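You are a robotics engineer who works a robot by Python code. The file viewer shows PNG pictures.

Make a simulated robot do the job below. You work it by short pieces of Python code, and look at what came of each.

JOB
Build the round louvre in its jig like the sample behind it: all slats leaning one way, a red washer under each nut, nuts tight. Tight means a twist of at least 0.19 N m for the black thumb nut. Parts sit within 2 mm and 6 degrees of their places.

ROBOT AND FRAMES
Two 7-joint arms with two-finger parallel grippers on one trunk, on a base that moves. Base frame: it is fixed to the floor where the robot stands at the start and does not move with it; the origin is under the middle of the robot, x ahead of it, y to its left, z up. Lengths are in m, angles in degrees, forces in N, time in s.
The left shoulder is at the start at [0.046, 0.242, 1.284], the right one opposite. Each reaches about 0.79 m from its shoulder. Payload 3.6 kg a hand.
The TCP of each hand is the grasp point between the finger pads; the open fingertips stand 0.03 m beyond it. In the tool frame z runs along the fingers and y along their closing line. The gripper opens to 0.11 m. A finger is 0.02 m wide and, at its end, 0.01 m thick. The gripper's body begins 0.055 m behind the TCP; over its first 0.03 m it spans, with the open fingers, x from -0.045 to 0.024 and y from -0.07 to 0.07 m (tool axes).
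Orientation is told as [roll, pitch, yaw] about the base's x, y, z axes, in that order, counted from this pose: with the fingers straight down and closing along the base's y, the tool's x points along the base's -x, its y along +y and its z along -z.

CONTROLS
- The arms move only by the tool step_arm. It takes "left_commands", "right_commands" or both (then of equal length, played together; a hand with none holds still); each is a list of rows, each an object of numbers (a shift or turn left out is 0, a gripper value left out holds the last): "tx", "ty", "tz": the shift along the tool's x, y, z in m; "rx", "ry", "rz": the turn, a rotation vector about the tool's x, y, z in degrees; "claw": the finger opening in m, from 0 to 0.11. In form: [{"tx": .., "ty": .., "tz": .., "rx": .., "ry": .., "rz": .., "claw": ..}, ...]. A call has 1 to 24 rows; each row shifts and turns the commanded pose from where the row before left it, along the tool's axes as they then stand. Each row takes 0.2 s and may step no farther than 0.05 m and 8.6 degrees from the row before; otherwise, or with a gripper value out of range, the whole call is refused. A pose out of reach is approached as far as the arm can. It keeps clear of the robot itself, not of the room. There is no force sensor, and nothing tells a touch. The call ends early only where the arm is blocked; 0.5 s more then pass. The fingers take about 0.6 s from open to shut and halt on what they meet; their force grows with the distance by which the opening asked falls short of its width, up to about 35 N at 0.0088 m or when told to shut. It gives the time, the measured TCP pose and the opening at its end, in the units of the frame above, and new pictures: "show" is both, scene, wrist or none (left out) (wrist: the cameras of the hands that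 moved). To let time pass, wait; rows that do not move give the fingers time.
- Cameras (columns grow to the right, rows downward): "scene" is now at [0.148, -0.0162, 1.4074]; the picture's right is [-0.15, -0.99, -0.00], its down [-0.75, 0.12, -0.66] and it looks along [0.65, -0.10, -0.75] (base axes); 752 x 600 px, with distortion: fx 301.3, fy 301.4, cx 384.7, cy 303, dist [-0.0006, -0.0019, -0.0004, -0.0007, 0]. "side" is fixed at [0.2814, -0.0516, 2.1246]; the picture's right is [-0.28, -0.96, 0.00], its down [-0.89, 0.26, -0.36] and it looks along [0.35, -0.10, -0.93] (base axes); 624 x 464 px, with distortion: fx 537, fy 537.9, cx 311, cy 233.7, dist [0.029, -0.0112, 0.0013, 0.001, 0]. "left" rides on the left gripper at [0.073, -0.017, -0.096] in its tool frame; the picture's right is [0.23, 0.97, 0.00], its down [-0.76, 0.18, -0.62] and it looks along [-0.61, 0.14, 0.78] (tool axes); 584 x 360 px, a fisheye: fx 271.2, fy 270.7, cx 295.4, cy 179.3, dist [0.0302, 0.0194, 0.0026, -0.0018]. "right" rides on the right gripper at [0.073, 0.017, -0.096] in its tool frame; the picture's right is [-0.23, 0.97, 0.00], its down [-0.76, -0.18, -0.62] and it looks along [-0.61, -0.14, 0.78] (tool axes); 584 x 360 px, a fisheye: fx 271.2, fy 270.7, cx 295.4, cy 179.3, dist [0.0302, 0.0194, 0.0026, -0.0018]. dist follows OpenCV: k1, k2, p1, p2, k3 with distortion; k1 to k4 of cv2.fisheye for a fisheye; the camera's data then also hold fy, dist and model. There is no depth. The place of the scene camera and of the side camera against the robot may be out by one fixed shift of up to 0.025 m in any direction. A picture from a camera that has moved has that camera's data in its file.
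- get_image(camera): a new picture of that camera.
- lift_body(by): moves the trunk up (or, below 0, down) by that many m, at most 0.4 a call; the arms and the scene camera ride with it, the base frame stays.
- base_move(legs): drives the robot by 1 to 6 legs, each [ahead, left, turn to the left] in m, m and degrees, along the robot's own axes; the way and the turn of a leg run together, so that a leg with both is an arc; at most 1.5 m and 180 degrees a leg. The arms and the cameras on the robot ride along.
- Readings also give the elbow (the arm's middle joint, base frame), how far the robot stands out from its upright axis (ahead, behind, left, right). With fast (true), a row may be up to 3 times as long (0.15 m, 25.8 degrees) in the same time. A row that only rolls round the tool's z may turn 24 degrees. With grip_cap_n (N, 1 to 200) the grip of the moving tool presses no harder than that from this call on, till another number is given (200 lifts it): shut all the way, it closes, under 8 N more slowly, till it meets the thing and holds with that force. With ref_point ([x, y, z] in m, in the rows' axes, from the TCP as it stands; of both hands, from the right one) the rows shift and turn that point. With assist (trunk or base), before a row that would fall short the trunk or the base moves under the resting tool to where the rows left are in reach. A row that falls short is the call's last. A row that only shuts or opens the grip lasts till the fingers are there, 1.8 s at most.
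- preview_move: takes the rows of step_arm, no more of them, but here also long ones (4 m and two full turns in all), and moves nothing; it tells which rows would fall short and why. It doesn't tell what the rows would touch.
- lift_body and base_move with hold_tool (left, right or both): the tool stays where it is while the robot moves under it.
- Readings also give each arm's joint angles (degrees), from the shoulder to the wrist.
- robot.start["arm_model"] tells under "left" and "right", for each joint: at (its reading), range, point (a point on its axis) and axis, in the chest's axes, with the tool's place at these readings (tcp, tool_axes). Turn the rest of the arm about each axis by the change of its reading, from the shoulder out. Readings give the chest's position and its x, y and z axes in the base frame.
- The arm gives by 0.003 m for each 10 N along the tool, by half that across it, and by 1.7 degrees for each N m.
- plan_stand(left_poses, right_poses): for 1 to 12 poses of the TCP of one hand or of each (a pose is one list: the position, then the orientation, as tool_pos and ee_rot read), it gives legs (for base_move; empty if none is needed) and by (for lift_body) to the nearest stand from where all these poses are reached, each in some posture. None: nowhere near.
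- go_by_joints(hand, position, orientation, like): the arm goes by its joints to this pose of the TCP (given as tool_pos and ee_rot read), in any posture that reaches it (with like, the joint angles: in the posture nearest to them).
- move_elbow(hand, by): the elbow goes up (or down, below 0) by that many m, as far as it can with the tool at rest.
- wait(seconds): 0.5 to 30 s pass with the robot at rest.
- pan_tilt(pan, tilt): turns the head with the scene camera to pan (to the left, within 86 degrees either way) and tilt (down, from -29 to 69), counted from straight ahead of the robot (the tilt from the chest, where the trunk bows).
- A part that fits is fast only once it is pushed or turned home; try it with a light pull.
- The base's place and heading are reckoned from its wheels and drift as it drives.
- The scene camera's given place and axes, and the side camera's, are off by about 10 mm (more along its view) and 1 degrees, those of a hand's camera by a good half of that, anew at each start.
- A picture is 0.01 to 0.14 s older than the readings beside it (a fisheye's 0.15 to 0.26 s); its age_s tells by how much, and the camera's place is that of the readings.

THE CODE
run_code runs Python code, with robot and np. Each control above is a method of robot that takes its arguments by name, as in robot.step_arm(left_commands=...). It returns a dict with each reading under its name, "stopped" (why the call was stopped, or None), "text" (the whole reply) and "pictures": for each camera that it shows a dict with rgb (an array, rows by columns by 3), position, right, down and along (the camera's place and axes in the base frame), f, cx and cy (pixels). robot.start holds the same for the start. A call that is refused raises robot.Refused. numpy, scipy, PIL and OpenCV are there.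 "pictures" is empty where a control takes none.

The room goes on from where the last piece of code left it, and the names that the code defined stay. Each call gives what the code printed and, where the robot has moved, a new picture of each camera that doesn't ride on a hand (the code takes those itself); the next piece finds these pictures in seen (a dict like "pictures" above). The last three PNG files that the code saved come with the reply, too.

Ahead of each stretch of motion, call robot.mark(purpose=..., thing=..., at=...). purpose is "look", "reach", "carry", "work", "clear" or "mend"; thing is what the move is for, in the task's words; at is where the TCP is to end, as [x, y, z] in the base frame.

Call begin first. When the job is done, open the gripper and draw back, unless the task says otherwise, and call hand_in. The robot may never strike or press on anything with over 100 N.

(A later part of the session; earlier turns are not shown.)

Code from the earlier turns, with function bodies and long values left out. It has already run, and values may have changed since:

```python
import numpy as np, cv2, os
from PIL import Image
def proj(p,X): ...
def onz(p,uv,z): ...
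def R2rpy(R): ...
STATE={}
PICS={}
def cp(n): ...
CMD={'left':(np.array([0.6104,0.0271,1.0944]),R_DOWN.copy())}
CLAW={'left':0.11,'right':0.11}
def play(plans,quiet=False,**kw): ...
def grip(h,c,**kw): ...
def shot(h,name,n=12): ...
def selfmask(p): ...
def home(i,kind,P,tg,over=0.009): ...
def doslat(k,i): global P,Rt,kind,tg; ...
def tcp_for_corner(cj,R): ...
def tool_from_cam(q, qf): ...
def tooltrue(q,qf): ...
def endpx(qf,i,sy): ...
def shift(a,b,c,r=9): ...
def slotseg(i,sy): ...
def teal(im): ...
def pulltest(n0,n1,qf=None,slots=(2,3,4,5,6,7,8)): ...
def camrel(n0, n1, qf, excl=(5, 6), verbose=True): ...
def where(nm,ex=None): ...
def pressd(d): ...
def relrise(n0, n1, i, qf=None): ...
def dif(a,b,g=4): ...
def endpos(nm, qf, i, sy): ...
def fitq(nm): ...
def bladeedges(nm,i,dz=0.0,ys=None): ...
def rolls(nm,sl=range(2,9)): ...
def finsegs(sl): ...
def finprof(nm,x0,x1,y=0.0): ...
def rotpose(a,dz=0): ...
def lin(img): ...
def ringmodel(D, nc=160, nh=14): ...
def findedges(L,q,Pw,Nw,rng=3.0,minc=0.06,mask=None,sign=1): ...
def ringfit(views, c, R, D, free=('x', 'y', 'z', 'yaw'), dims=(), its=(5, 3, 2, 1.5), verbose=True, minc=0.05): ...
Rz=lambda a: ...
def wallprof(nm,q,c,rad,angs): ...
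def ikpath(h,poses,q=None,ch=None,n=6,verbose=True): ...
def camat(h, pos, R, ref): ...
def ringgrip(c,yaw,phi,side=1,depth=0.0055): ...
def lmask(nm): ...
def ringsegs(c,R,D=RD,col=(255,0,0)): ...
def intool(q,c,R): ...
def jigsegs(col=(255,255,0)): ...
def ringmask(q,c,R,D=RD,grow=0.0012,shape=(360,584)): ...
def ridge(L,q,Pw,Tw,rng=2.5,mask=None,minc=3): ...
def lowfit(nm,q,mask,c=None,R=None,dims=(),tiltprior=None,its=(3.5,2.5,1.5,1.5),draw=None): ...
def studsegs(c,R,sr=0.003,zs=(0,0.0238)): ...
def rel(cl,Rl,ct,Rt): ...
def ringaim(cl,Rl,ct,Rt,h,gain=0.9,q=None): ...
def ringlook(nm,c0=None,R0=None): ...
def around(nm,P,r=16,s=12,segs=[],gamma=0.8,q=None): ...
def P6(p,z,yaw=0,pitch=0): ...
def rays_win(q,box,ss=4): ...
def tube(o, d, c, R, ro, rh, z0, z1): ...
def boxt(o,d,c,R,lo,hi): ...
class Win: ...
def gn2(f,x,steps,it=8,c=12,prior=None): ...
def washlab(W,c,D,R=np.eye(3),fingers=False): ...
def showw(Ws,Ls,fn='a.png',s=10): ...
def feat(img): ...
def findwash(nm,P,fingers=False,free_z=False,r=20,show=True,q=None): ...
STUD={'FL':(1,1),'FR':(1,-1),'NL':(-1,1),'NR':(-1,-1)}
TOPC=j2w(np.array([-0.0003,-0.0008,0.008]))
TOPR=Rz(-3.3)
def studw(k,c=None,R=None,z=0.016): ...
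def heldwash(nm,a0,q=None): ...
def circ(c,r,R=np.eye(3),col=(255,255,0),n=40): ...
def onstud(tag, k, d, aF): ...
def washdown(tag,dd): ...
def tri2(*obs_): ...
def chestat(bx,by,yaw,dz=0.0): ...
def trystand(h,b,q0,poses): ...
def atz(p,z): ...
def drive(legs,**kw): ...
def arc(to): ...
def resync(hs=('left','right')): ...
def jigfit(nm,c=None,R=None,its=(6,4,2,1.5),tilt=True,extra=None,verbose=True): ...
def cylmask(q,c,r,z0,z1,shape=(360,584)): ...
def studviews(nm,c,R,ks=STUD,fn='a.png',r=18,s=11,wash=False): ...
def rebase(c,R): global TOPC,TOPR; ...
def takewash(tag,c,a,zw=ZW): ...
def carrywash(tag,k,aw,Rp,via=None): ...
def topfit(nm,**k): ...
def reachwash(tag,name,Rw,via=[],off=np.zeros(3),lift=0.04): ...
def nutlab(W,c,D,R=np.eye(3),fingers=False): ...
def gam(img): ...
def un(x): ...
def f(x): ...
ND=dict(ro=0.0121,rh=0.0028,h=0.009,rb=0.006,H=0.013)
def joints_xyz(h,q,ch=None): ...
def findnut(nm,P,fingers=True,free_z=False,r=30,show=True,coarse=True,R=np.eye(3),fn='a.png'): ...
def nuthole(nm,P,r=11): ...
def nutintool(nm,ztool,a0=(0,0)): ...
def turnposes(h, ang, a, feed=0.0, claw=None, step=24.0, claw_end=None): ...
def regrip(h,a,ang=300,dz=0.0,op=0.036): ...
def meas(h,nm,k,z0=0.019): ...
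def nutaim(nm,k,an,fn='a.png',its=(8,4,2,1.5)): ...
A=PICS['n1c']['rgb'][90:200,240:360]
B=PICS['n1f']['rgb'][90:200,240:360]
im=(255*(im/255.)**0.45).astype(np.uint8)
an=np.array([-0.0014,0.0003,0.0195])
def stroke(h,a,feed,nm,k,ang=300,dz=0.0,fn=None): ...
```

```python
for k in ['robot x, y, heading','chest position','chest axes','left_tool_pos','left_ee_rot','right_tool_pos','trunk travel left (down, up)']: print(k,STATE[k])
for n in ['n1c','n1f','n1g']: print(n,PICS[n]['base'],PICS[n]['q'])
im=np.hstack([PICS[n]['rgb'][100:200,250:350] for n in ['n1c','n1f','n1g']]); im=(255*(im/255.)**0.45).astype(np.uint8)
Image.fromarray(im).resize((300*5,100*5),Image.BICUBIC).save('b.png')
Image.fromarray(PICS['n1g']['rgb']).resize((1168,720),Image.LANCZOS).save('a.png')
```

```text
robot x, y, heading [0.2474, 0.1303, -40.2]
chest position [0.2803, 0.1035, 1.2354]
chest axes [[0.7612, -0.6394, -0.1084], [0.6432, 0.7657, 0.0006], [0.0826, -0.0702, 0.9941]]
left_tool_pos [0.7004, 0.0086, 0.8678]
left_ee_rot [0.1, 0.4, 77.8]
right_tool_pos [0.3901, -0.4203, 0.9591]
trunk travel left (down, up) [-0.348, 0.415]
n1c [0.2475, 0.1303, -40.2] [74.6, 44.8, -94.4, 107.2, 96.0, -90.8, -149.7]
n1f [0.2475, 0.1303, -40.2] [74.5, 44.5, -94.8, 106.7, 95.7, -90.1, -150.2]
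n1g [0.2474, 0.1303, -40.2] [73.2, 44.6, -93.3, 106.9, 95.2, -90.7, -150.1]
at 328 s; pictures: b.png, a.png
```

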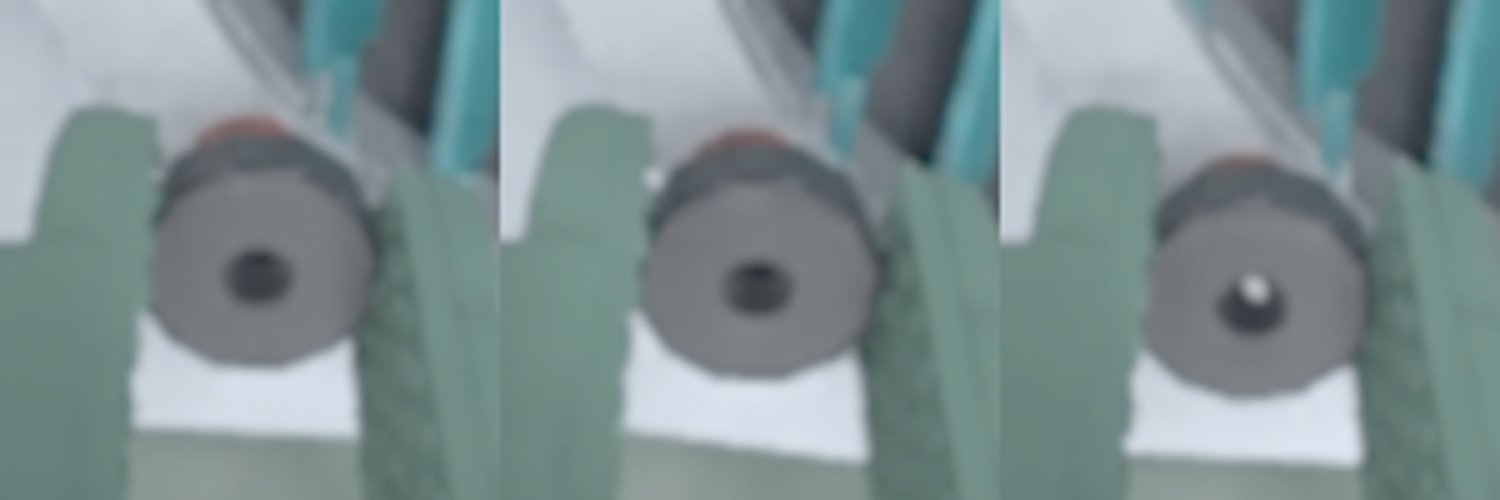

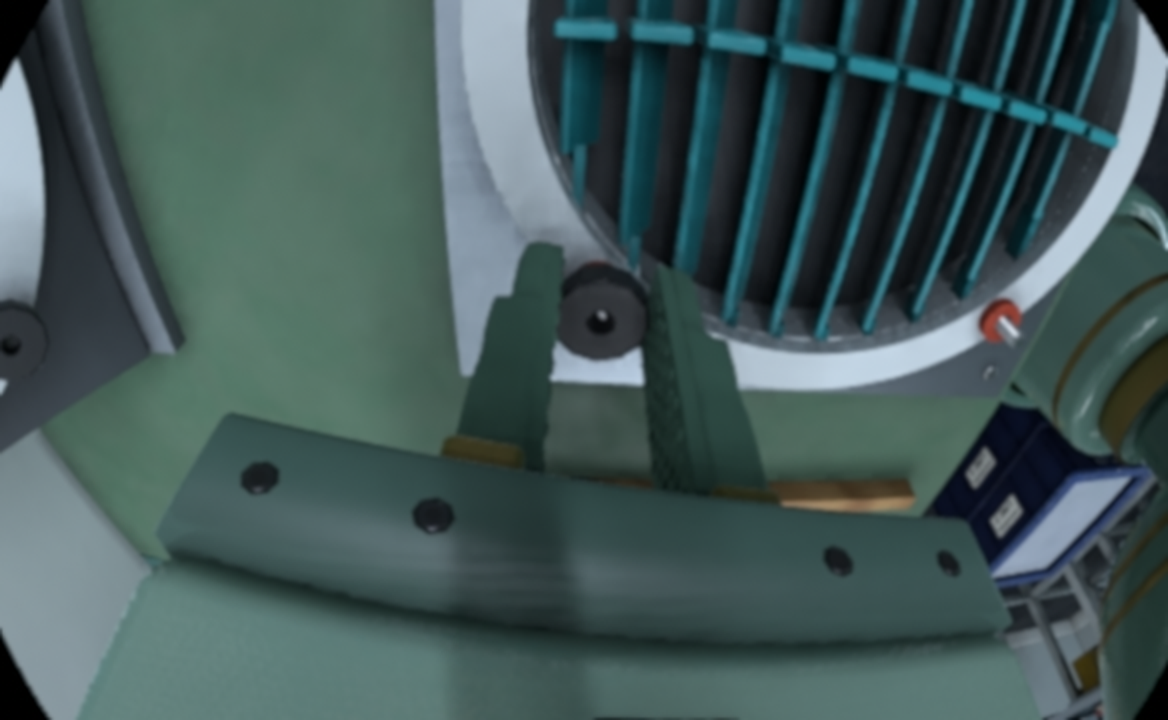

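```python
def rel(nm,k,a0=(-0.002,0.0003,0.019),show=False,fingers=True):
    q=cp(nm); tp,tR=q['T']
    import io,contextlib
    with contextlib.redirect_stdout(io.StringIO()) as s:
        c_,a2=findnut(nm,tp+tR@np.array(a0),free_z=True,coarse=True,show=show,fn='b.png',fingers=fingers)
        c0=TOPC+(c_-studw(k,TOPC,TOPR))*[1,1,0]
        ct,Rt=jigfit(nm,c=c0,its=(6,4,2,1.5),extra=cylmask(q,c_,0.0145,-0.014,0.001))
    v=tR.T@(ct-c_); d=studw(k,ct,Rt)-c_
    print(nm,'nut in tool',np.round(a2*1000,2),'world',np.round(c_,4),'| tip-top',np.round(d*1000,2),'| ang',round(np.degrees(np.arctan2(v[1],v[0])),2),'slat yaw in tool',round(float(R2rpy(tR)[2]-np.degrees(np.arctan2(Rt[1,0],Rt[0,0]))),2),'|',' '.join(s.getvalue().split('\n')[0].split()[-2:]),'few' if 'few' in s.getvalue() else '')
    return a2,d,c_
grip('left',0.036); shot('left','n1h')
for n in ['n1c','n1f','n1g','n1h']: rel(n,'FL',show=(n=='n1h'))
```

```text
left t 329.0 cmd [0.7029 0.0089 0.8695] [ 0.  0. 78.] err mm [ 0.1  0.4 -1.5] deg [-0.02 -0.1  -0.3 ] open 0.036 q [73.4, 44.6, -93.5, 106.8, 95.3, -91.2, -149.9]
n1c nut in tool [-1.81  0.41 21.19] world [0.7018 0.012  0.85  ] | tip-top [ 0.44 -0.12 -5.13] | ang 35.4 slat yaw in tool 80.62 | rms 10.4 
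n1f nut in tool [-1.85  0.37 19.05] world [0.7019 0.0121 0.8497] | tip-top [-5.96  8.26 -4.73] | ang 41.73 slat yaw in tool 80.78 | rms 10.4 
n1g nut in tool [-4.3   0.1  18.96] world [0.7019 0.0125 0.8487] | tip-top [ 0.53 -0.16 -3.84] | ang 35.42 slat yaw in tool 80.66 | rms 12.3 few
n1h nut in tool [-1.51  1.8  17.58] world [0.701  0.0118 0.8506] | tip-top [ 0.99  0.97 -5.73] | ang 35.65 slat yaw in tool 80.59 | rms 9.5 few
at 329 s; pictures: scene, side, b.png
```

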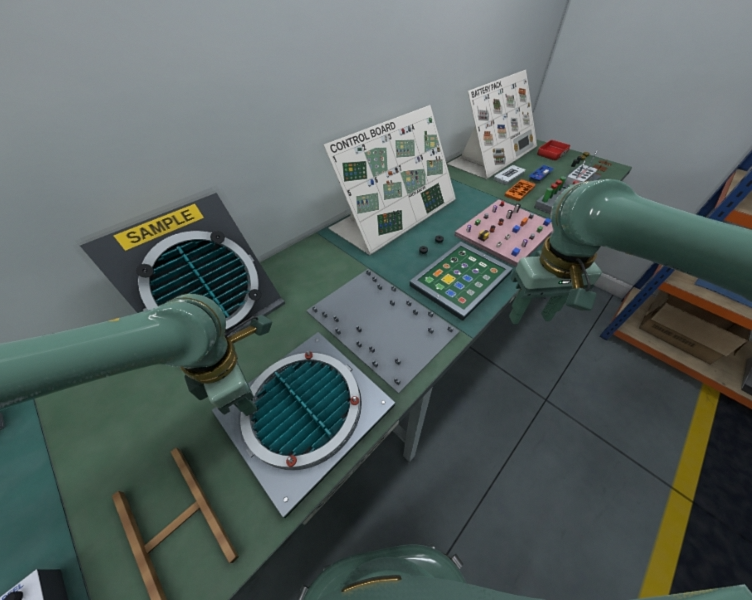

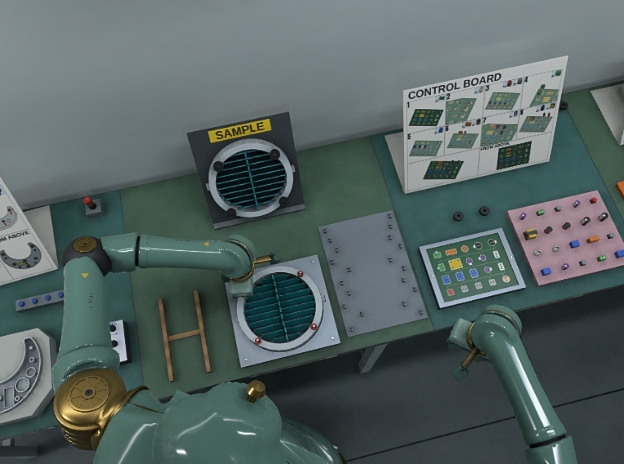

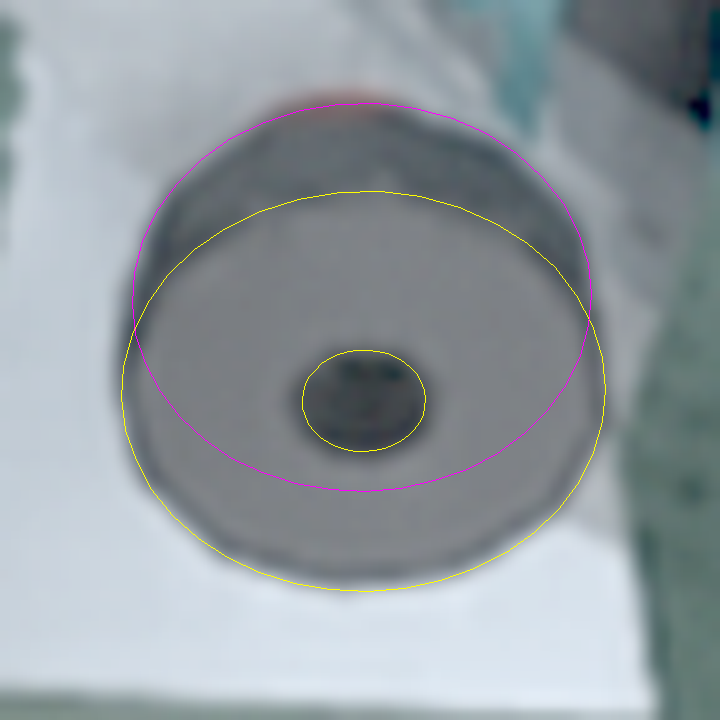

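```python
from scipy.ndimage import map_coordinates
def nutphase(nm,a,plot=False,rng=(125,235)):
    # radial profile of the far edge of the top face, angles in the tool frame
    q=cp(nm); tp,tR=q['T']; L=gam(PICS[nm]['rgb'].astype(float)).mean(2)
    th=np.arange(rng[0],rng[1],1.5); rr=np.arange(0.0105,0.0145,0.00005); out=[]
    for t in th:
        P=tp+(np.array(a)+np.c_[rr*np.cos(np.radians(t)),rr*np.sin(np.radians(t)),0*rr])@tR.T
        u=proj(q,P); v=map_coordinates(L,[u[:,1],u[:,0]],order=3)
        g=np.gradient(v); g=np.clip(g,0,None)**2
        out.append((g*rr).sum()/g.sum()*1000)
    out=np.array(out); t=np.radians(th)
    A=np.c_[np.ones_like(t),np.cos(t),np.sin(t),np.cos(12*t),np.sin(12*t)]
    s=np.linalg.lstsq(A,out,rcond=None)[0]
    ph=np.degrees(np.arctan2(s[4],s[3]))/12
    return ph,np.hypot(s[3],s[4]),np.std(A@s-out),th,out
import matplotlib; matplotlib.use('Agg'); import matplotlib.pyplot as plt
plt.figure(figsize=(9,5))
for i,(n,a) in enumerate([('n1c',(-1.81,.41,21.19)),('n1f',(-1.85,.37,19.05)),('n1g',(-4.3,.1,18.96)),('n1h',(-2.4,2.0,19.1))]):
    ph,am,sd,th,o=nutphase(n,np.array(a)*1e-3); print(n,round(ph,1),round(am,3),round(sd,3)); plt.plot(th,o-o.mean()+i*0.6,label=n)
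plt.legend(); plt.grid(); plt.savefig('a.png'); plt.close()
```

```text
Traceback (most recent call last):
  File "code184", line 16, in <module>
    import matplotlib; matplotlib.use('Agg'); import matplotlib.pyplot as plt
    ^^^^^^^^^^^^^^^^^
ModuleNotFoundError: No module named 'matplotlib'
at 329 s; pictures: none, as the robot has not moved
```

```python
def plotc(curves,fn='a.png',W=900,H=500):
    im=np.full((H,W,3),255,np.uint8); xs=np.concatenate([c[0] for c in curves]); ys=np.concatenate([c[1] for c in curves])
    x0,x1,y0,y1=xs.min(),xs.max(),ys.min(),ys.max(); cols=[(200,0,0),(0,150,0),(0,0,220),(0,0,0),(200,0,200),(0,160,160),(160,120,0)]
    for i,c in enumerate(curves):
        pts=np.c_[(c[0]-x0)/(x1-x0)*(W-40)+20,H-20-(c[1]-y0)/(y1-y0)*(H-40)].astype(np.int32); cv2.polylines(im,[pts],False,cols[i%7],1,cv2.LINE_AA)
    Image.fromarray(im).save(fn)
cs=[]
for i,(n,a) in enumerate([('n1c',(-1.81,.41,21.19)),('n1f',(-1.85,.37,19.05)),('n1g',(-4.3,.1,18.96)),('n1h',(-2.4,2.0,19.1))]):
    ph,am,sd,th,o=nutphase(n,np.array(a)*1e-3); print(n,round(ph,1),round(am,3),round(sd,3)); cs.append((th,o-o.mean()+i*0.6))
plotc(cs)
im=np.hstack([PICS[n]['rgb'][115:190,265:340] for n in ['n1c','n1f','n1g','n1h']]).astype(float); im=np.clip((im-15)/70,0,1); im=(255*im**0.8).astype(np.uint8)
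Image.fromarray(im).resize((300*5,75*5),Image.BICUBIC).save('b.png')
```

```text
n1c 6.0 0.137 0.053
n1f 6.0 0.154 0.057
n1g -7.5 0.098 0.078
n1h -6.2 0.116 0.06
at 329 s; pictures: a.png, b.png
```

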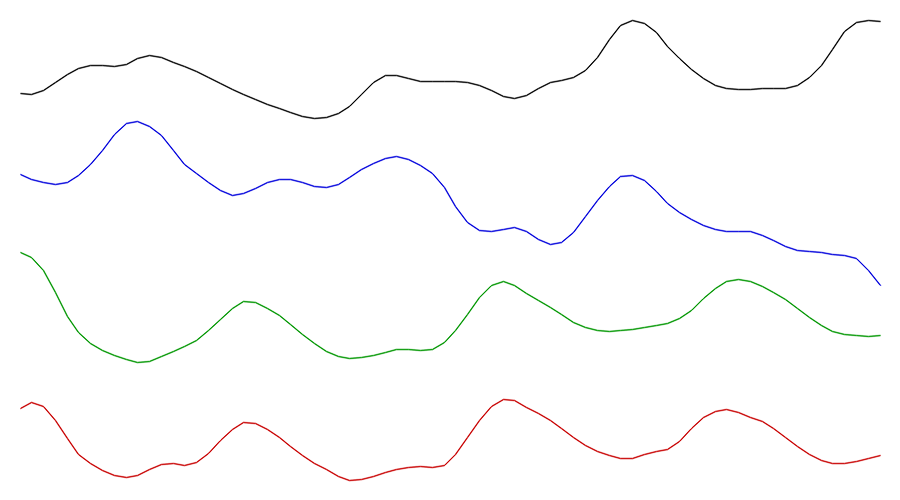

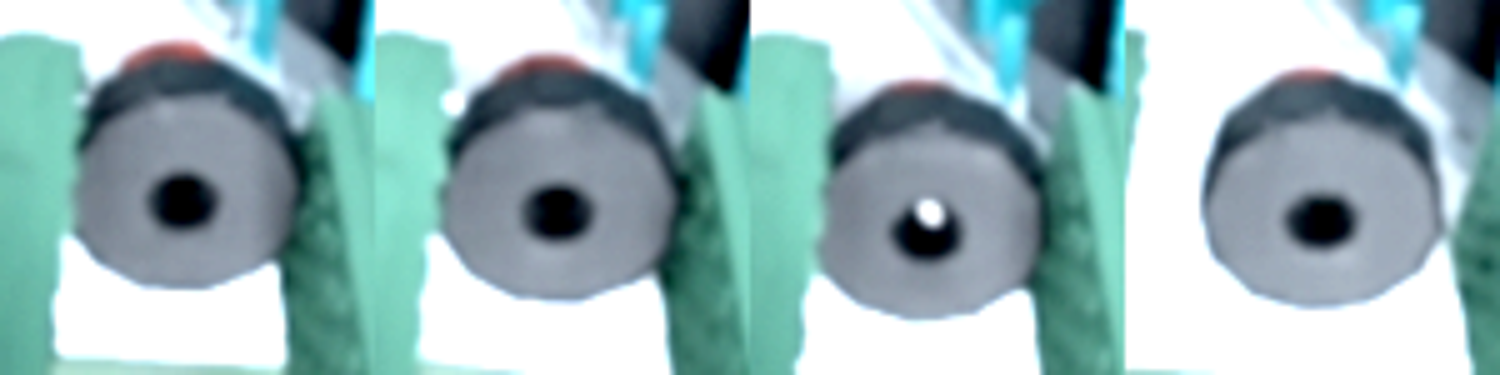

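```python
from scipy.optimize import least_squares
from scipy.spatial.transform import Rotation as Rot
def relpose(n0,n1,k,show=False):
    # motion of the hand from picture n0 to n1, from the ring and slats (tool axes of n0)
    q=cp(n0); tp,tR=q['T']
    A=cv2.cvtColor(PICS[n0]['rgb'],cv2.COLOR_RGB2GRAY); B=cv2.cvtColor(PICS[n1]['rgb'],cv2.COLOR_RGB2GRAY)
    A=(255*(A/255.)**0.6).astype(np.float32); B=(255*(B/255.)**0.6).astype(np.float32); B*=np.median(A)/np.median(B)
    m=selfmask(PICS[n0])|selfmask(PICS[n1]); m=cv2.dilate(m.astype(np.uint8),np.ones((13,13),np.uint8))>0
    cs_=studw(k,TOPC,TOPR); m|=cylmask(q,cs_,0.022,-0.016,0.008)
    yy,xx=np.mgrid[4:356,4:580]; U=np.c_[xx.ravel(),yy.ravel()].astype(float)
    As=cv2.GaussianBlur(A,(0,0),0.8); Bs=cv2.GaussianBlur(B,(0,0),0.8)
    gx=cv2.Sobel(As,cv2.CV_32F,1,0)/8; gy=cv2.Sobel(As,cv2.CV_32F,0,1)/8; g=np.hypot(gx,gy)[4:356,4:580].ravel()
    U=U[(g>2.5)&~m[4:356,4:580].ravel()]
    P=np.asarray(onz(q,U,TOPC[2]-0.003)).reshape(-1,3); r=np.hypot(*(P-TOPC)[:,:2].T)
    ok=(r<0.106)&(((P-q['position'])*q['along']).sum(1)>0); U=U[ok]; P=P[ok]; r=r[ok]
    P[r>0.088]=np.asarray(onz(q,U[r>0.088],TOPC[2])).reshape(-1,3)
    I0=map_coordinates(As,[U[:,1],U[:,0]],order=1); c0=tp+tR@np.array([0,0,0.02])
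    def f(x):
        Rm=Rot.from_rotvec(tR@np.radians(x[3:6])).as_matrix()
        Pp=(P-c0-tR@(x[:3]*1e-3))@Rm+c0; u=proj(q,Pp)
        return map_coordinates(Bs,[u[:,1],u[:,0]],order=1,mode='nearest')*(1+x[6]*0.01)-I0
    s=least_squares(lambda x:np.r_[f(x),x[3:5]*10],np.zeros(7),loss='soft_l1',f_scale=2,diff_step=None,x_scale=[1,1,1,.3,.3,.3,1],jac='3-point')
    print(n0,'->',n1,'shift mm',np.round(s.x[:3],2),'turn deg',np.round(s.x[3:6],3),'n',len(U),'rms',round(float(np.sqrt(np.mean(f(s.x)**2))),2))
    return s.x
relpose('n1g','n1h','FL'); relpose('n1h','n1g','FL'); relpose('n1c','n1g','FL'); relpose('n1c','n1h','FL');
```

```text
n1g -> n1h shift mm [-1.66 -1.6  -0.47] turn deg [ 0.241 -0.378  0.176] n 30473 rms 3.3
n1h -> n1g shift mm [1.68 1.59 0.42] turn deg [-0.233  0.367 -0.169] n 30066 rms 3.38
n1c -> n1g shift mm [ 2.92 -0.08  3.3 ] turn deg [0.05  0.286 0.337] n 29193 rms 3.37
n1c -> n1h shift mm [ 1.24 -1.67  2.89] turn deg [ 0.279 -0.084  0.502] n 28826 rms 3.55
at 329 s; pictures: none, as the robot has not moved
```

```python
h='left'
p,R=CMD[h]; a=np.array([-0.0024,0.0020,0.019])   # nut in the tool now
ps=turnposes(h,-60,a,0.0)
n=len(ps); want=np.array([-0.0005,0.00035,0.0195])
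ps=[(pp+RR@((a-want)*[1,1,1])*(i+1)/n*0.9,RR,0.032) for i,(pp,RR,cc) in enumerate(ps)]
play({h:ps+[ps[-1]]*3},fast=True)
shot(h,'n1i'); a2,d,c_=rel('n1i','FL',show=True); print(nutphase('n1i',a2)[:3])
```

```text
left t 330.5 cmd [0.7023 0.0116 0.8699] [  0.   0. 138.] err mm [ 0.3  0.5 -0.8] deg [ 0.08 -0.21  0.  ] open 0.0316 q [75.5, 44.8, -96.1, 107.2, 95.6, -89.5, -89.8]
n1i nut in tool [-1.51  2.1  19.22] world [0.6994 0.0117 0.8499] | tip-top [ 0.55  0.59 -5.12] | ang 95.84 slat yaw in tool 140.8 | rms 16.7 
(np.float64(-4.33255413743458), np.float64(0.4281685647850848), np.float64(0.4355779806464777))
at 331 s; pictures: scene, side, b.png
```

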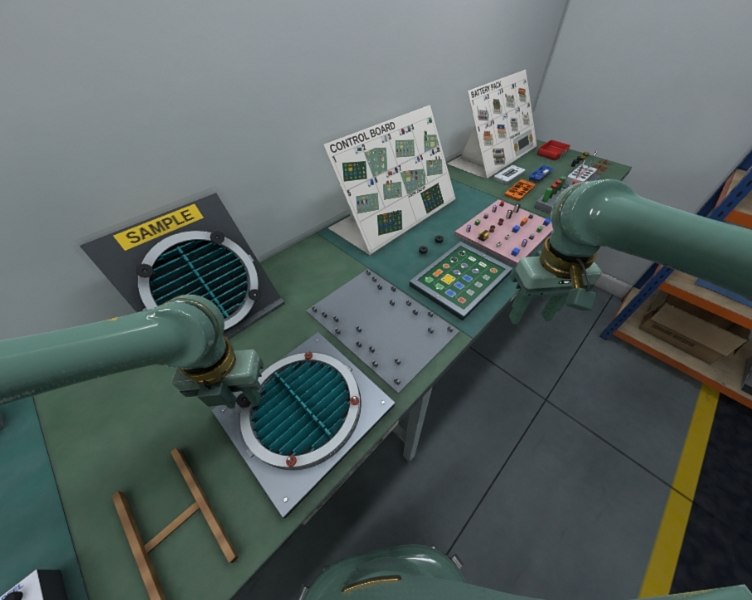

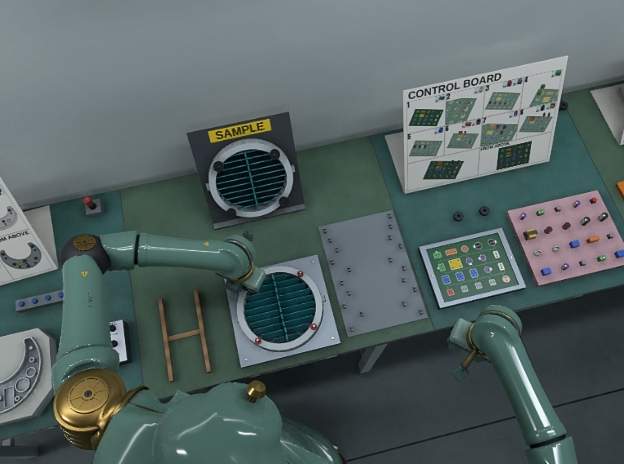

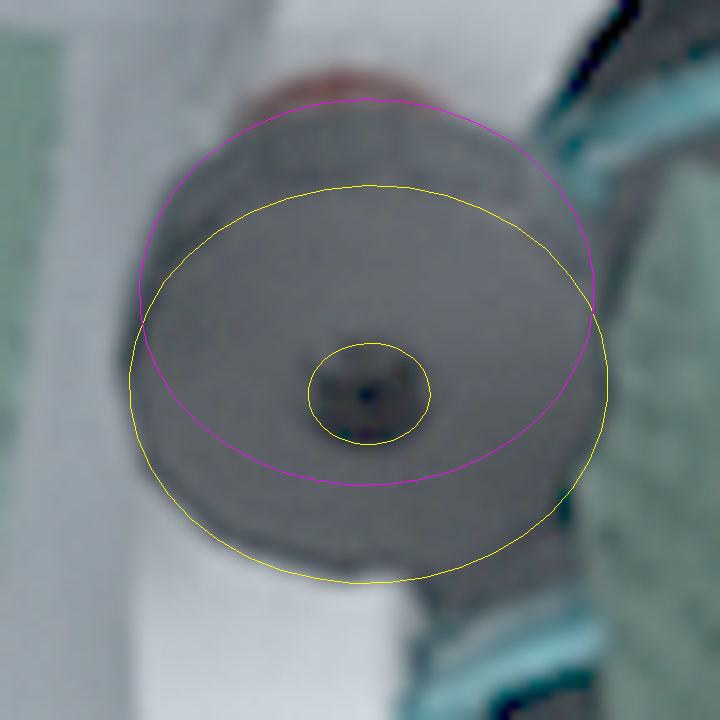

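```python
GT=0.0178
p,R=CMD[h]
play({h:[(p+R@np.array([-0.0006,0.0013,0]),R,GT)]},quiet=True); grip(h,GT)
shot(h,'n1j'); a2,d,c_=rel('n1j','FL')
def finalposes(h,ang,a,feed=0.0):
    p,R=CMD[h]; c=p+R@np.array([a[0],a[1],0]); tail=[5,2.5,1.2,0.6]; m=ang-sum(tail); n=int(np.ceil(m/11))
    s=np.cumsum([m/n]*n+tail); out=[]
    for f_ in s:
        Rn_=Rz(-f_)@R; out.append((c-Rn_@np.array([a[0],a[1],0])-[0,0,feed*f_/ang],Rn_,CLAW[h]))
    return out
ps=finalposes(h,60,np.array([-0.0015,0.0004,0.019]))
play({h:ps+[ps[-1]]*2},fast=True)
shot(h,'n1k'); a2,d,c_=rel('n1k','FL',show=True); print(nutphase('n1k',a2)[:3])
im=np.hstack([PICS[n]['rgb'][115:190,265:340] for n in ['n1g','n1h','n1j','n1k']]).astype(float); im=np.clip((im-15)/70,0,1); im=(255*im**0.8).astype(np.uint8)
Image.fromarray(im).resize((300*5,75*5),Image.BICUBIC).save('a.png')
```

```text
left t 331.4 cmd [0.701  0.011  0.8699] [  0.   0. 138.] err mm [ 0.1  1.1 -0.7] deg [ 0.07 -0.07 -0.1 ] open 0.025 q [75.5, 44.7, -96.1, 107.3, 95.6, -89.5, -89.6]
n1j nut in tool [ 0.98  0.31 17.06] world [0.7014 0.011  0.8522] | tip-top [-1.08  2.08 -7.54] | ang 96.82 slat yaw in tool 140.51 | rms 14.5 
left t 333.7 cmd [0.6997 0.0102 0.8699] [ 0.  0. 78.] err mm [ 1.6  1.  -0.5] deg [-0.08  0.12 -0.4 ] open 0.025 q [73.5, 44.7, -93.6, 107.3, 95.3, -91.2, -149.4]
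n1k nut in tool [-1.76  0.47 20.92] world [0.7005 0.0133 0.8481] | tip-top [ 0.36 -0.2  -2.66] | ang 35.24 slat yaw in tool 80.46 | rms 10.1 
(np.float64(-6.088269497428139), np.float64(0.14469639104247306), np.float64(0.04546273399275228))
at 334 s; pictures: scene, side, b.png, a.png
```

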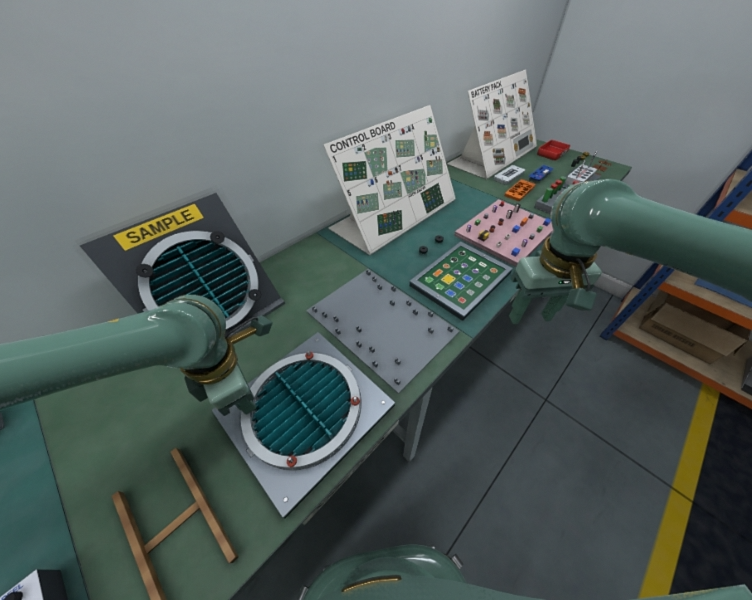

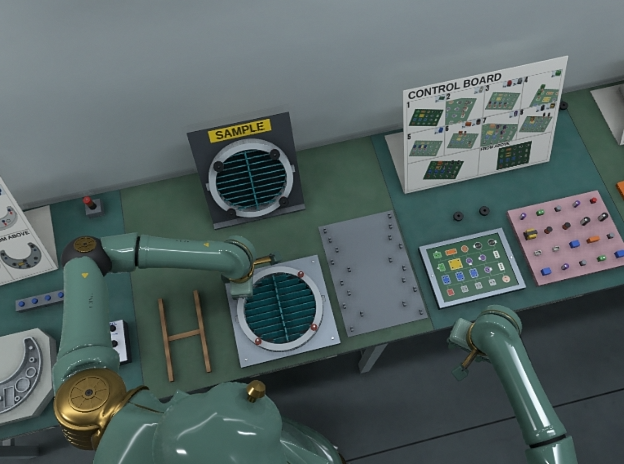

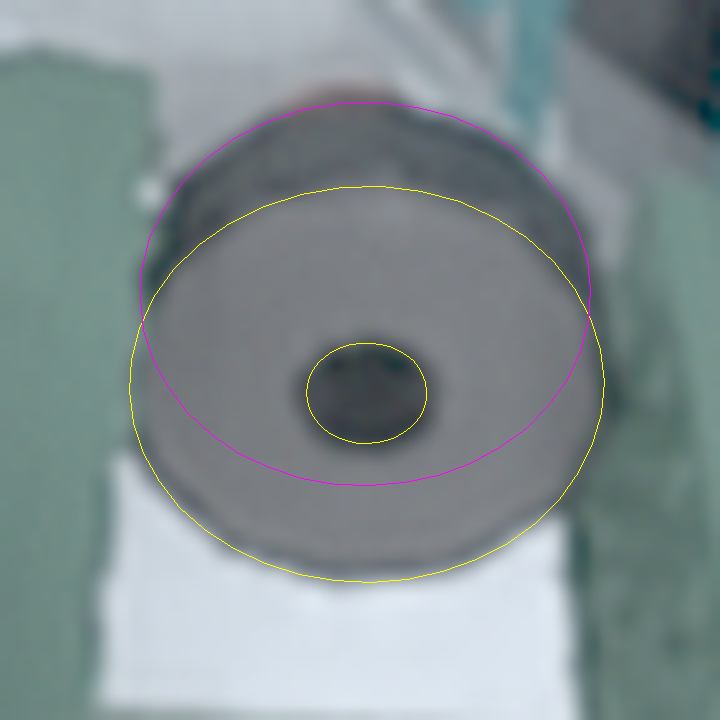

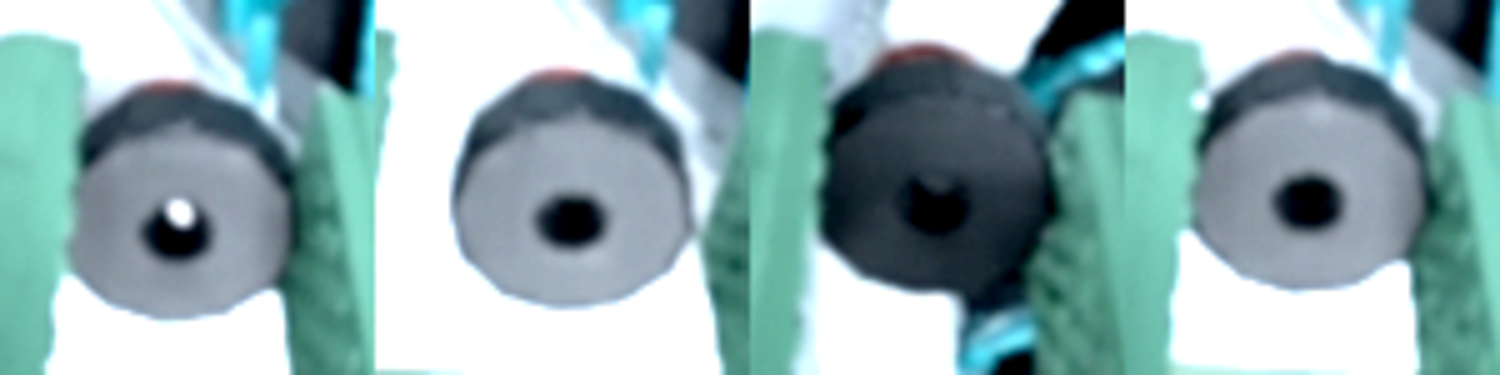

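```python
def arcposes(h,ang,C,a,z1,claw,step=24.0,tail=None):
    # roll by ang (clockwise >0); the tool point a drifts to the world axis C and the TCP to the height z1
    p,R=CMD[h]; a2_=np.array([a[0],a[1],0]); c=p+R@a2_; c1=np.array([C[0],C[1],z1])
    tail=[] if tail is None else list(tail); m=abs(ang)-sum(tail); n=int(np.ceil(m/step))+1
    w=np.ones(n); w[0]=0.5; w[-1]=0.5; s=np.cumsum(np.r_[w/w.sum()*m,tail])/abs(ang); out=[]
    for f_ in s:
        Rn_=Rz(-ang*f_)@R; out.append((c+(c1-c)*f_-Rn_@a2_,Rn_,claw))
    return out
def stroke2(h,C,a,feed,nm,k,ang=300,g=GT,op=0.034,dz=0.0,show=True):
    grip(h,op); shot(h,nm+'o')
    z=CMD[h][0][2]+dz
    play({h:arcposes(h,-ang,C,a,z,op)},quiet=True,fast=True)
    grip(h,g); shot(h,nm+'s')
    ps=arcposes(h,ang,C,a,z-feed,g,tail=[4,1.5,0.6])
    play({h:ps+[ps[-1]]*2},fast=True)
    shot(h,nm); a2,d,c_=rel(nm,k,show=show); print('phase',np.round(nutphase(nm,a2)[:3],2))
    return a2,d
CFL=np.array([0.701,0.011]); an=np.array([-0.0012,0.0004,0.0195])
a2,d=stroke2('left',CFL,an,0.0010,'n1m','FL',dz=-0.001)
relpose('n1k','n1mo','FL'); a3,_,_=rel('n1mo','FL'); print(np.round(nutphase('n1mo',a3)[:3],2)); rel('n1ms','FL');
def strip(ns,fn='a.png',box=(115,190,265,340)):
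    im=np.hstack([PICS[n]['rgb'][box[0]:box[1],box[2]:box[3]] for n in ns]).astype(float); im=np.clip((im-15)/90,0,1); im=(255*im**0.8).astype(np.uint8)
    Image.fromarray(im).resize((im.shape[1]*5,im.shape[0]*5),Image.BICUBIC).save(fn)
strip(['n1k','n1mo','n1ms','n1m'])
```

```text
left t 334.5 cmd [0.6997 0.0102 0.8699] [ 0.  0. 78.] err mm [-0.7  0.4 -0.8] deg [-0.08  0.12 -0.4 ] open 0.0338 q [73.5, 44.7, -93.7, 107.4, 95.3, -91.2, -149.4]
left t 338.5 cmd [0.7    0.0102 0.8689] [ 0.  0. 18.] err mm [ 0.4  0.6 -0.5] deg [-0.06 -0.13  0.3 ] open 0.0233 q [81.2, 43.7, -103.9, 107.1, 95.5, -83.7, 150.3]
left t 342.4 cmd [0.7011 0.0097 0.8679] [ 0.  0. 78.] err mm [-0.6 -0.1 -0.1] deg [-0.08  0.12 -0.3 ] open 0.0233 q [74.6, 44.6, -95.2, 106.9, 95.4, -89.9, -149.9]
n1m nut in tool [-2.23  0.39 19.77] world [0.7002 0.0121 0.8476] | tip-top [ 0.55 -0.75 -2.16] | ang 35.23 slat yaw in tool 80.77 | rms 12.2 
phase [-7.25  0.09  0.06]
n1k -> n1mo shift mm [0.59 1.46 0.66] turn deg [-0.094 -0.024  0.129] n 29876 rms 3.21
n1mo nut in tool [-1.69 -1.25 19.23] world [0.7011 0.0126 0.8496] | tip-top [ 0.51  0.32 -4.05] | ang 35.47 slat yaw in tool 80.53 | rms 9.4 
[-5.85  0.11  0.04]
n1ms nut in tool [-1.11  0.26 18.66] world [0.7009 0.0115 0.8487] | tip-top [ 0.37  0.55 -3.75] | ang -24.29 slat yaw in tool 20.58 | rms 9.9
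at 342 s; pictures: scene, side, b.png, a.png
```

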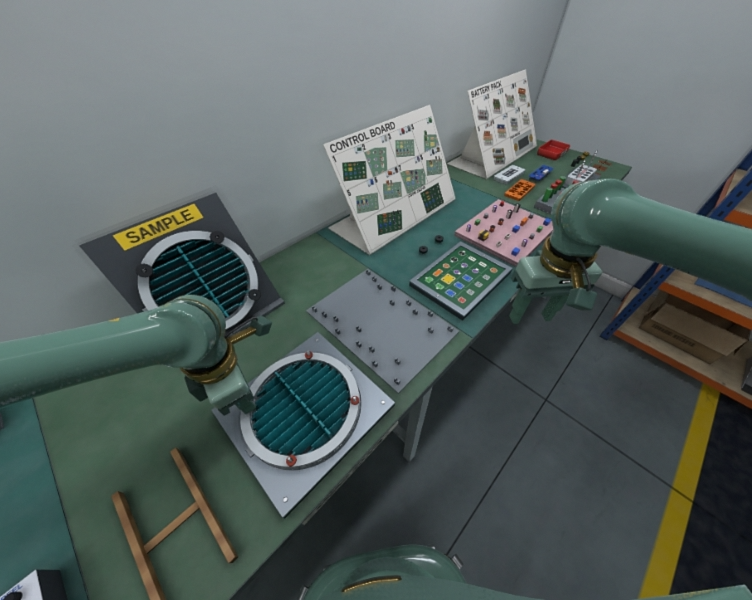

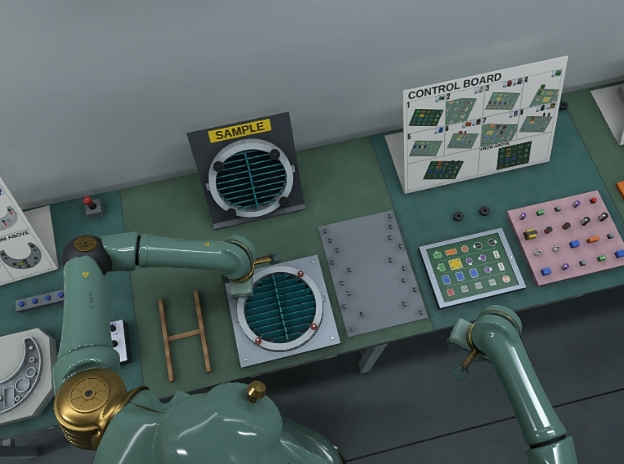

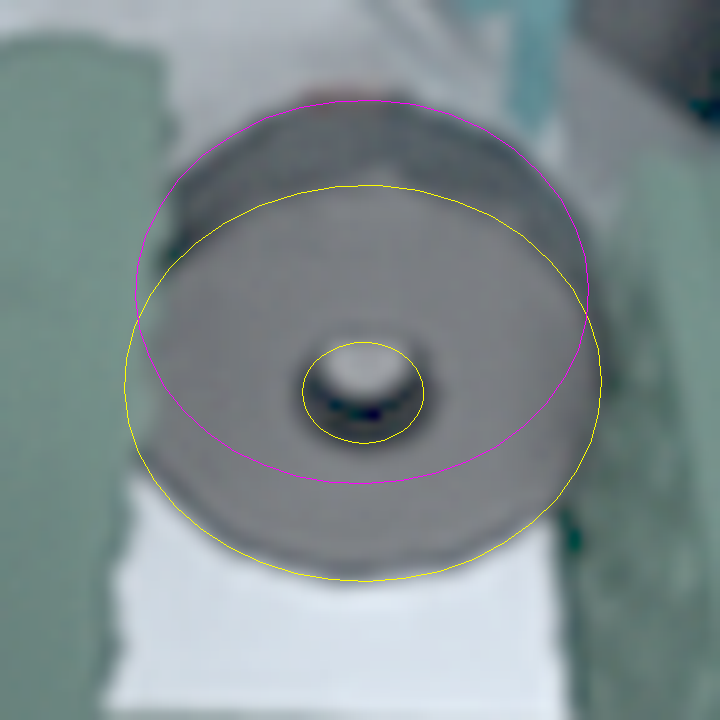

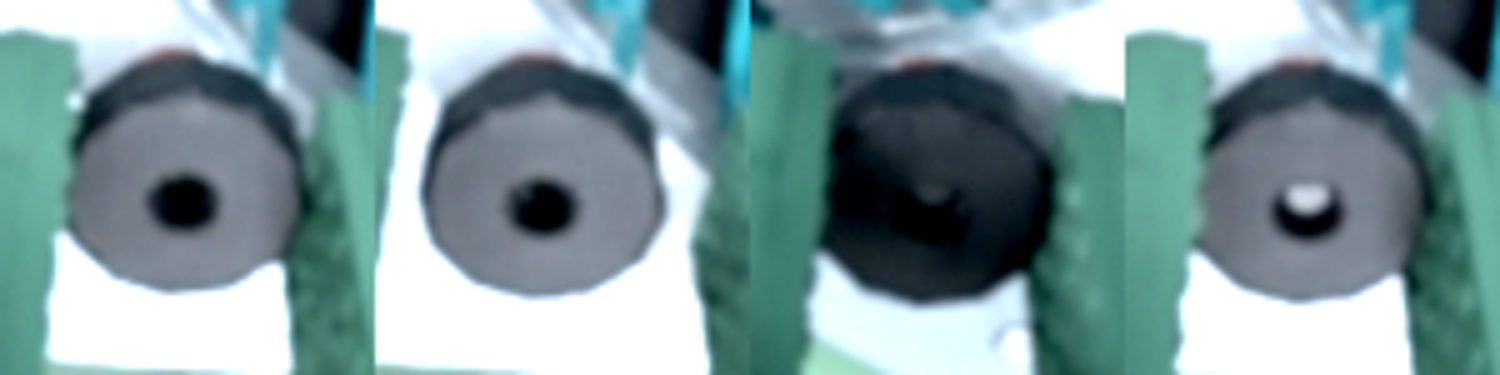

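```python
a2,d=stroke2('left',CFL,an,0.0008,'n1n','FL',dz=0.0)
relpose('n1m','n1no','FL'); a3,_,_=rel('n1no','FL'); print(np.round(nutphase('n1no',a3)[:3],2)); rel('n1ns','FL');
strip(['n1m','n1no','n1ns','n1n'])
```

```text
left t 343.0 cmd [0.7011 0.0097 0.8679] [ 0.  0. 78.] err mm [-1.   0.4 -0.6] deg [-0.08  0.12 -0.3 ] open 0.0345 q [74.6, 44.6, -95.2, 107.0, 95.3, -89.8, -149.9]
left t 346.8 cmd [0.7    0.0102 0.8679] [ 0.  0. 18.] err mm [-0.5  0.2 -1.2] deg [ 0.03 -0.1   0.1 ] open 0.0251 q [81.0, 43.6, -103.7, 107.2, 95.4, -83.9, 150.5]
left t 350.7 cmd [0.7011 0.0097 0.8671] [ 0.  0. 78.] err mm [-0.4 -0.3 -1.2] deg [-0.39  0.08  0.  ] open 0.0235 q [74.2, 44.7, -95.0, 107.1, 94.6, -89.4, -149.8]
n1n nut in tool [-2.65  0.13 18.37] world [0.7011 0.0127 0.8471] | tip-top [ 0.46 -0.87 -1.66] | ang 35.63 slat yaw in tool 81.14 | rms 12.5 
phase [9.04 0.17 0.07]
n1m -> n1no shift mm [-0.25  0.27  0.43] turn deg [-0.05   0.002  0.095] n 30467 rms 2.27
n1no nut in tool [-1.06 -0.06 17.88] world [0.7001 0.0114 0.849 ] | tip-top [ 0.6   0.18 -3.71] | ang 35.5 slat yaw in tool 80.67 | rms 11.8 
[-7.24  0.15  0.06]
n1ns nut in tool [-1.93  0.68 16.88] world [0.7009 0.0118 0.8497] | tip-top [ 1.56  0.19 -4.29] | ang -24.73 slat yaw in tool 20.79 | rms 10.9
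at 351 s; pictures: scene, side, b.png, a.png
```

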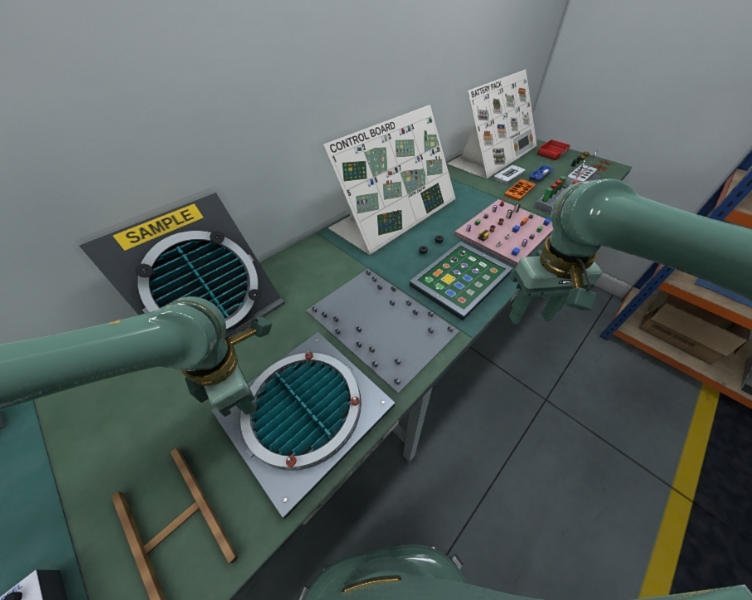

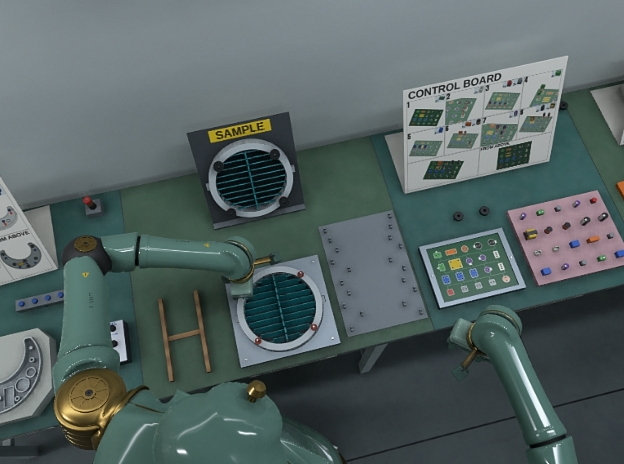

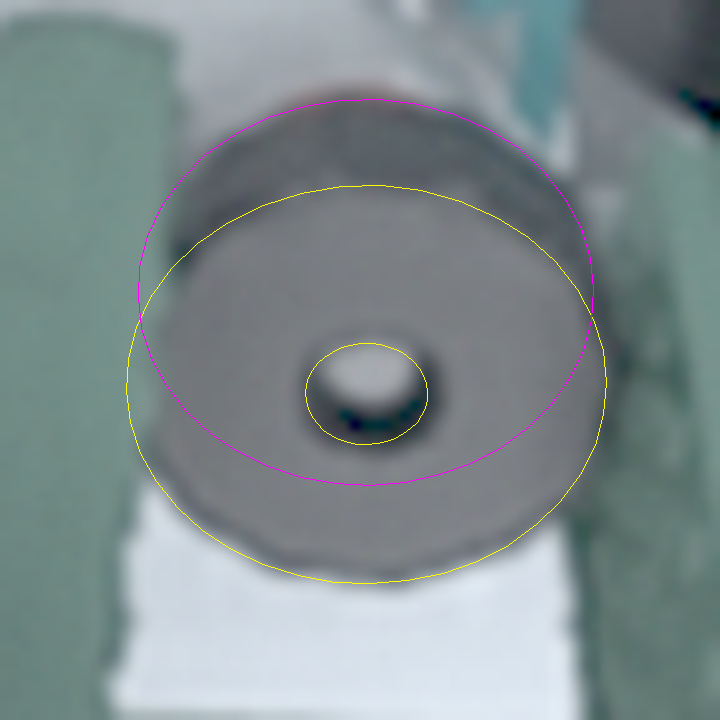

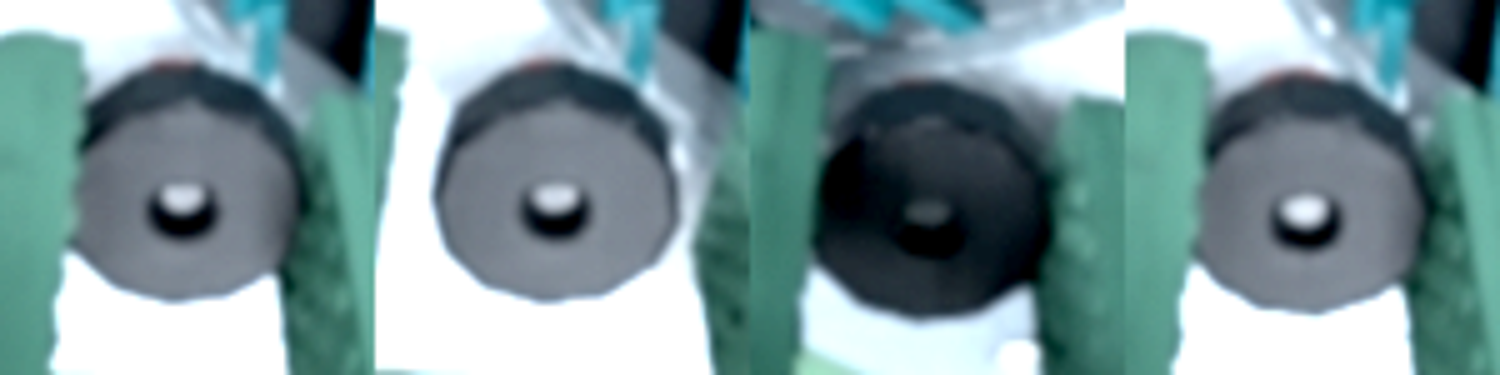

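```python
robot.mark(purpose='clear',thing='black thumb nut on the far left stud',at=[float(v) for v in CMD['left'][0]])
grip('left',0.036); shot('left','n1p')
x=relpose('n1n','n1p','FL'); print('twist',x[5]/1.7); a3,_,_=rel('n1p','FL',show=True); print(np.round(nutphase('n1p',a3)[:3],2))
strip(['n1no','n1n','n1p'])
```

```text
left t 351.5 cmd [0.7011 0.0097 0.8671] [ 0.  0. 78.] err mm [ 0.4  1.5 -1.8] deg [-0.37  0.18 -0.  ] open 0.0362 q [74.2, 44.8, -95.0, 107.1, 94.6, -89.4, -149.9]
n1n -> n1p shift mm [-1.17  0.37  0.46] turn deg [-0.031 -0.001 -0.002] n 30879 rms 2.54
twist -0.0009953647738512106
n1p nut in tool [-0.87 -0.11 16.85] world [0.701  0.0124 0.8483] | tip-top [ 0.74 -0.38 -2.57] | ang 35.75 slat yaw in tool 81.16 | rms 12.1 
[10.18  0.16  0.06]
at 352 s; pictures: scene, side, b.png, a.png
```

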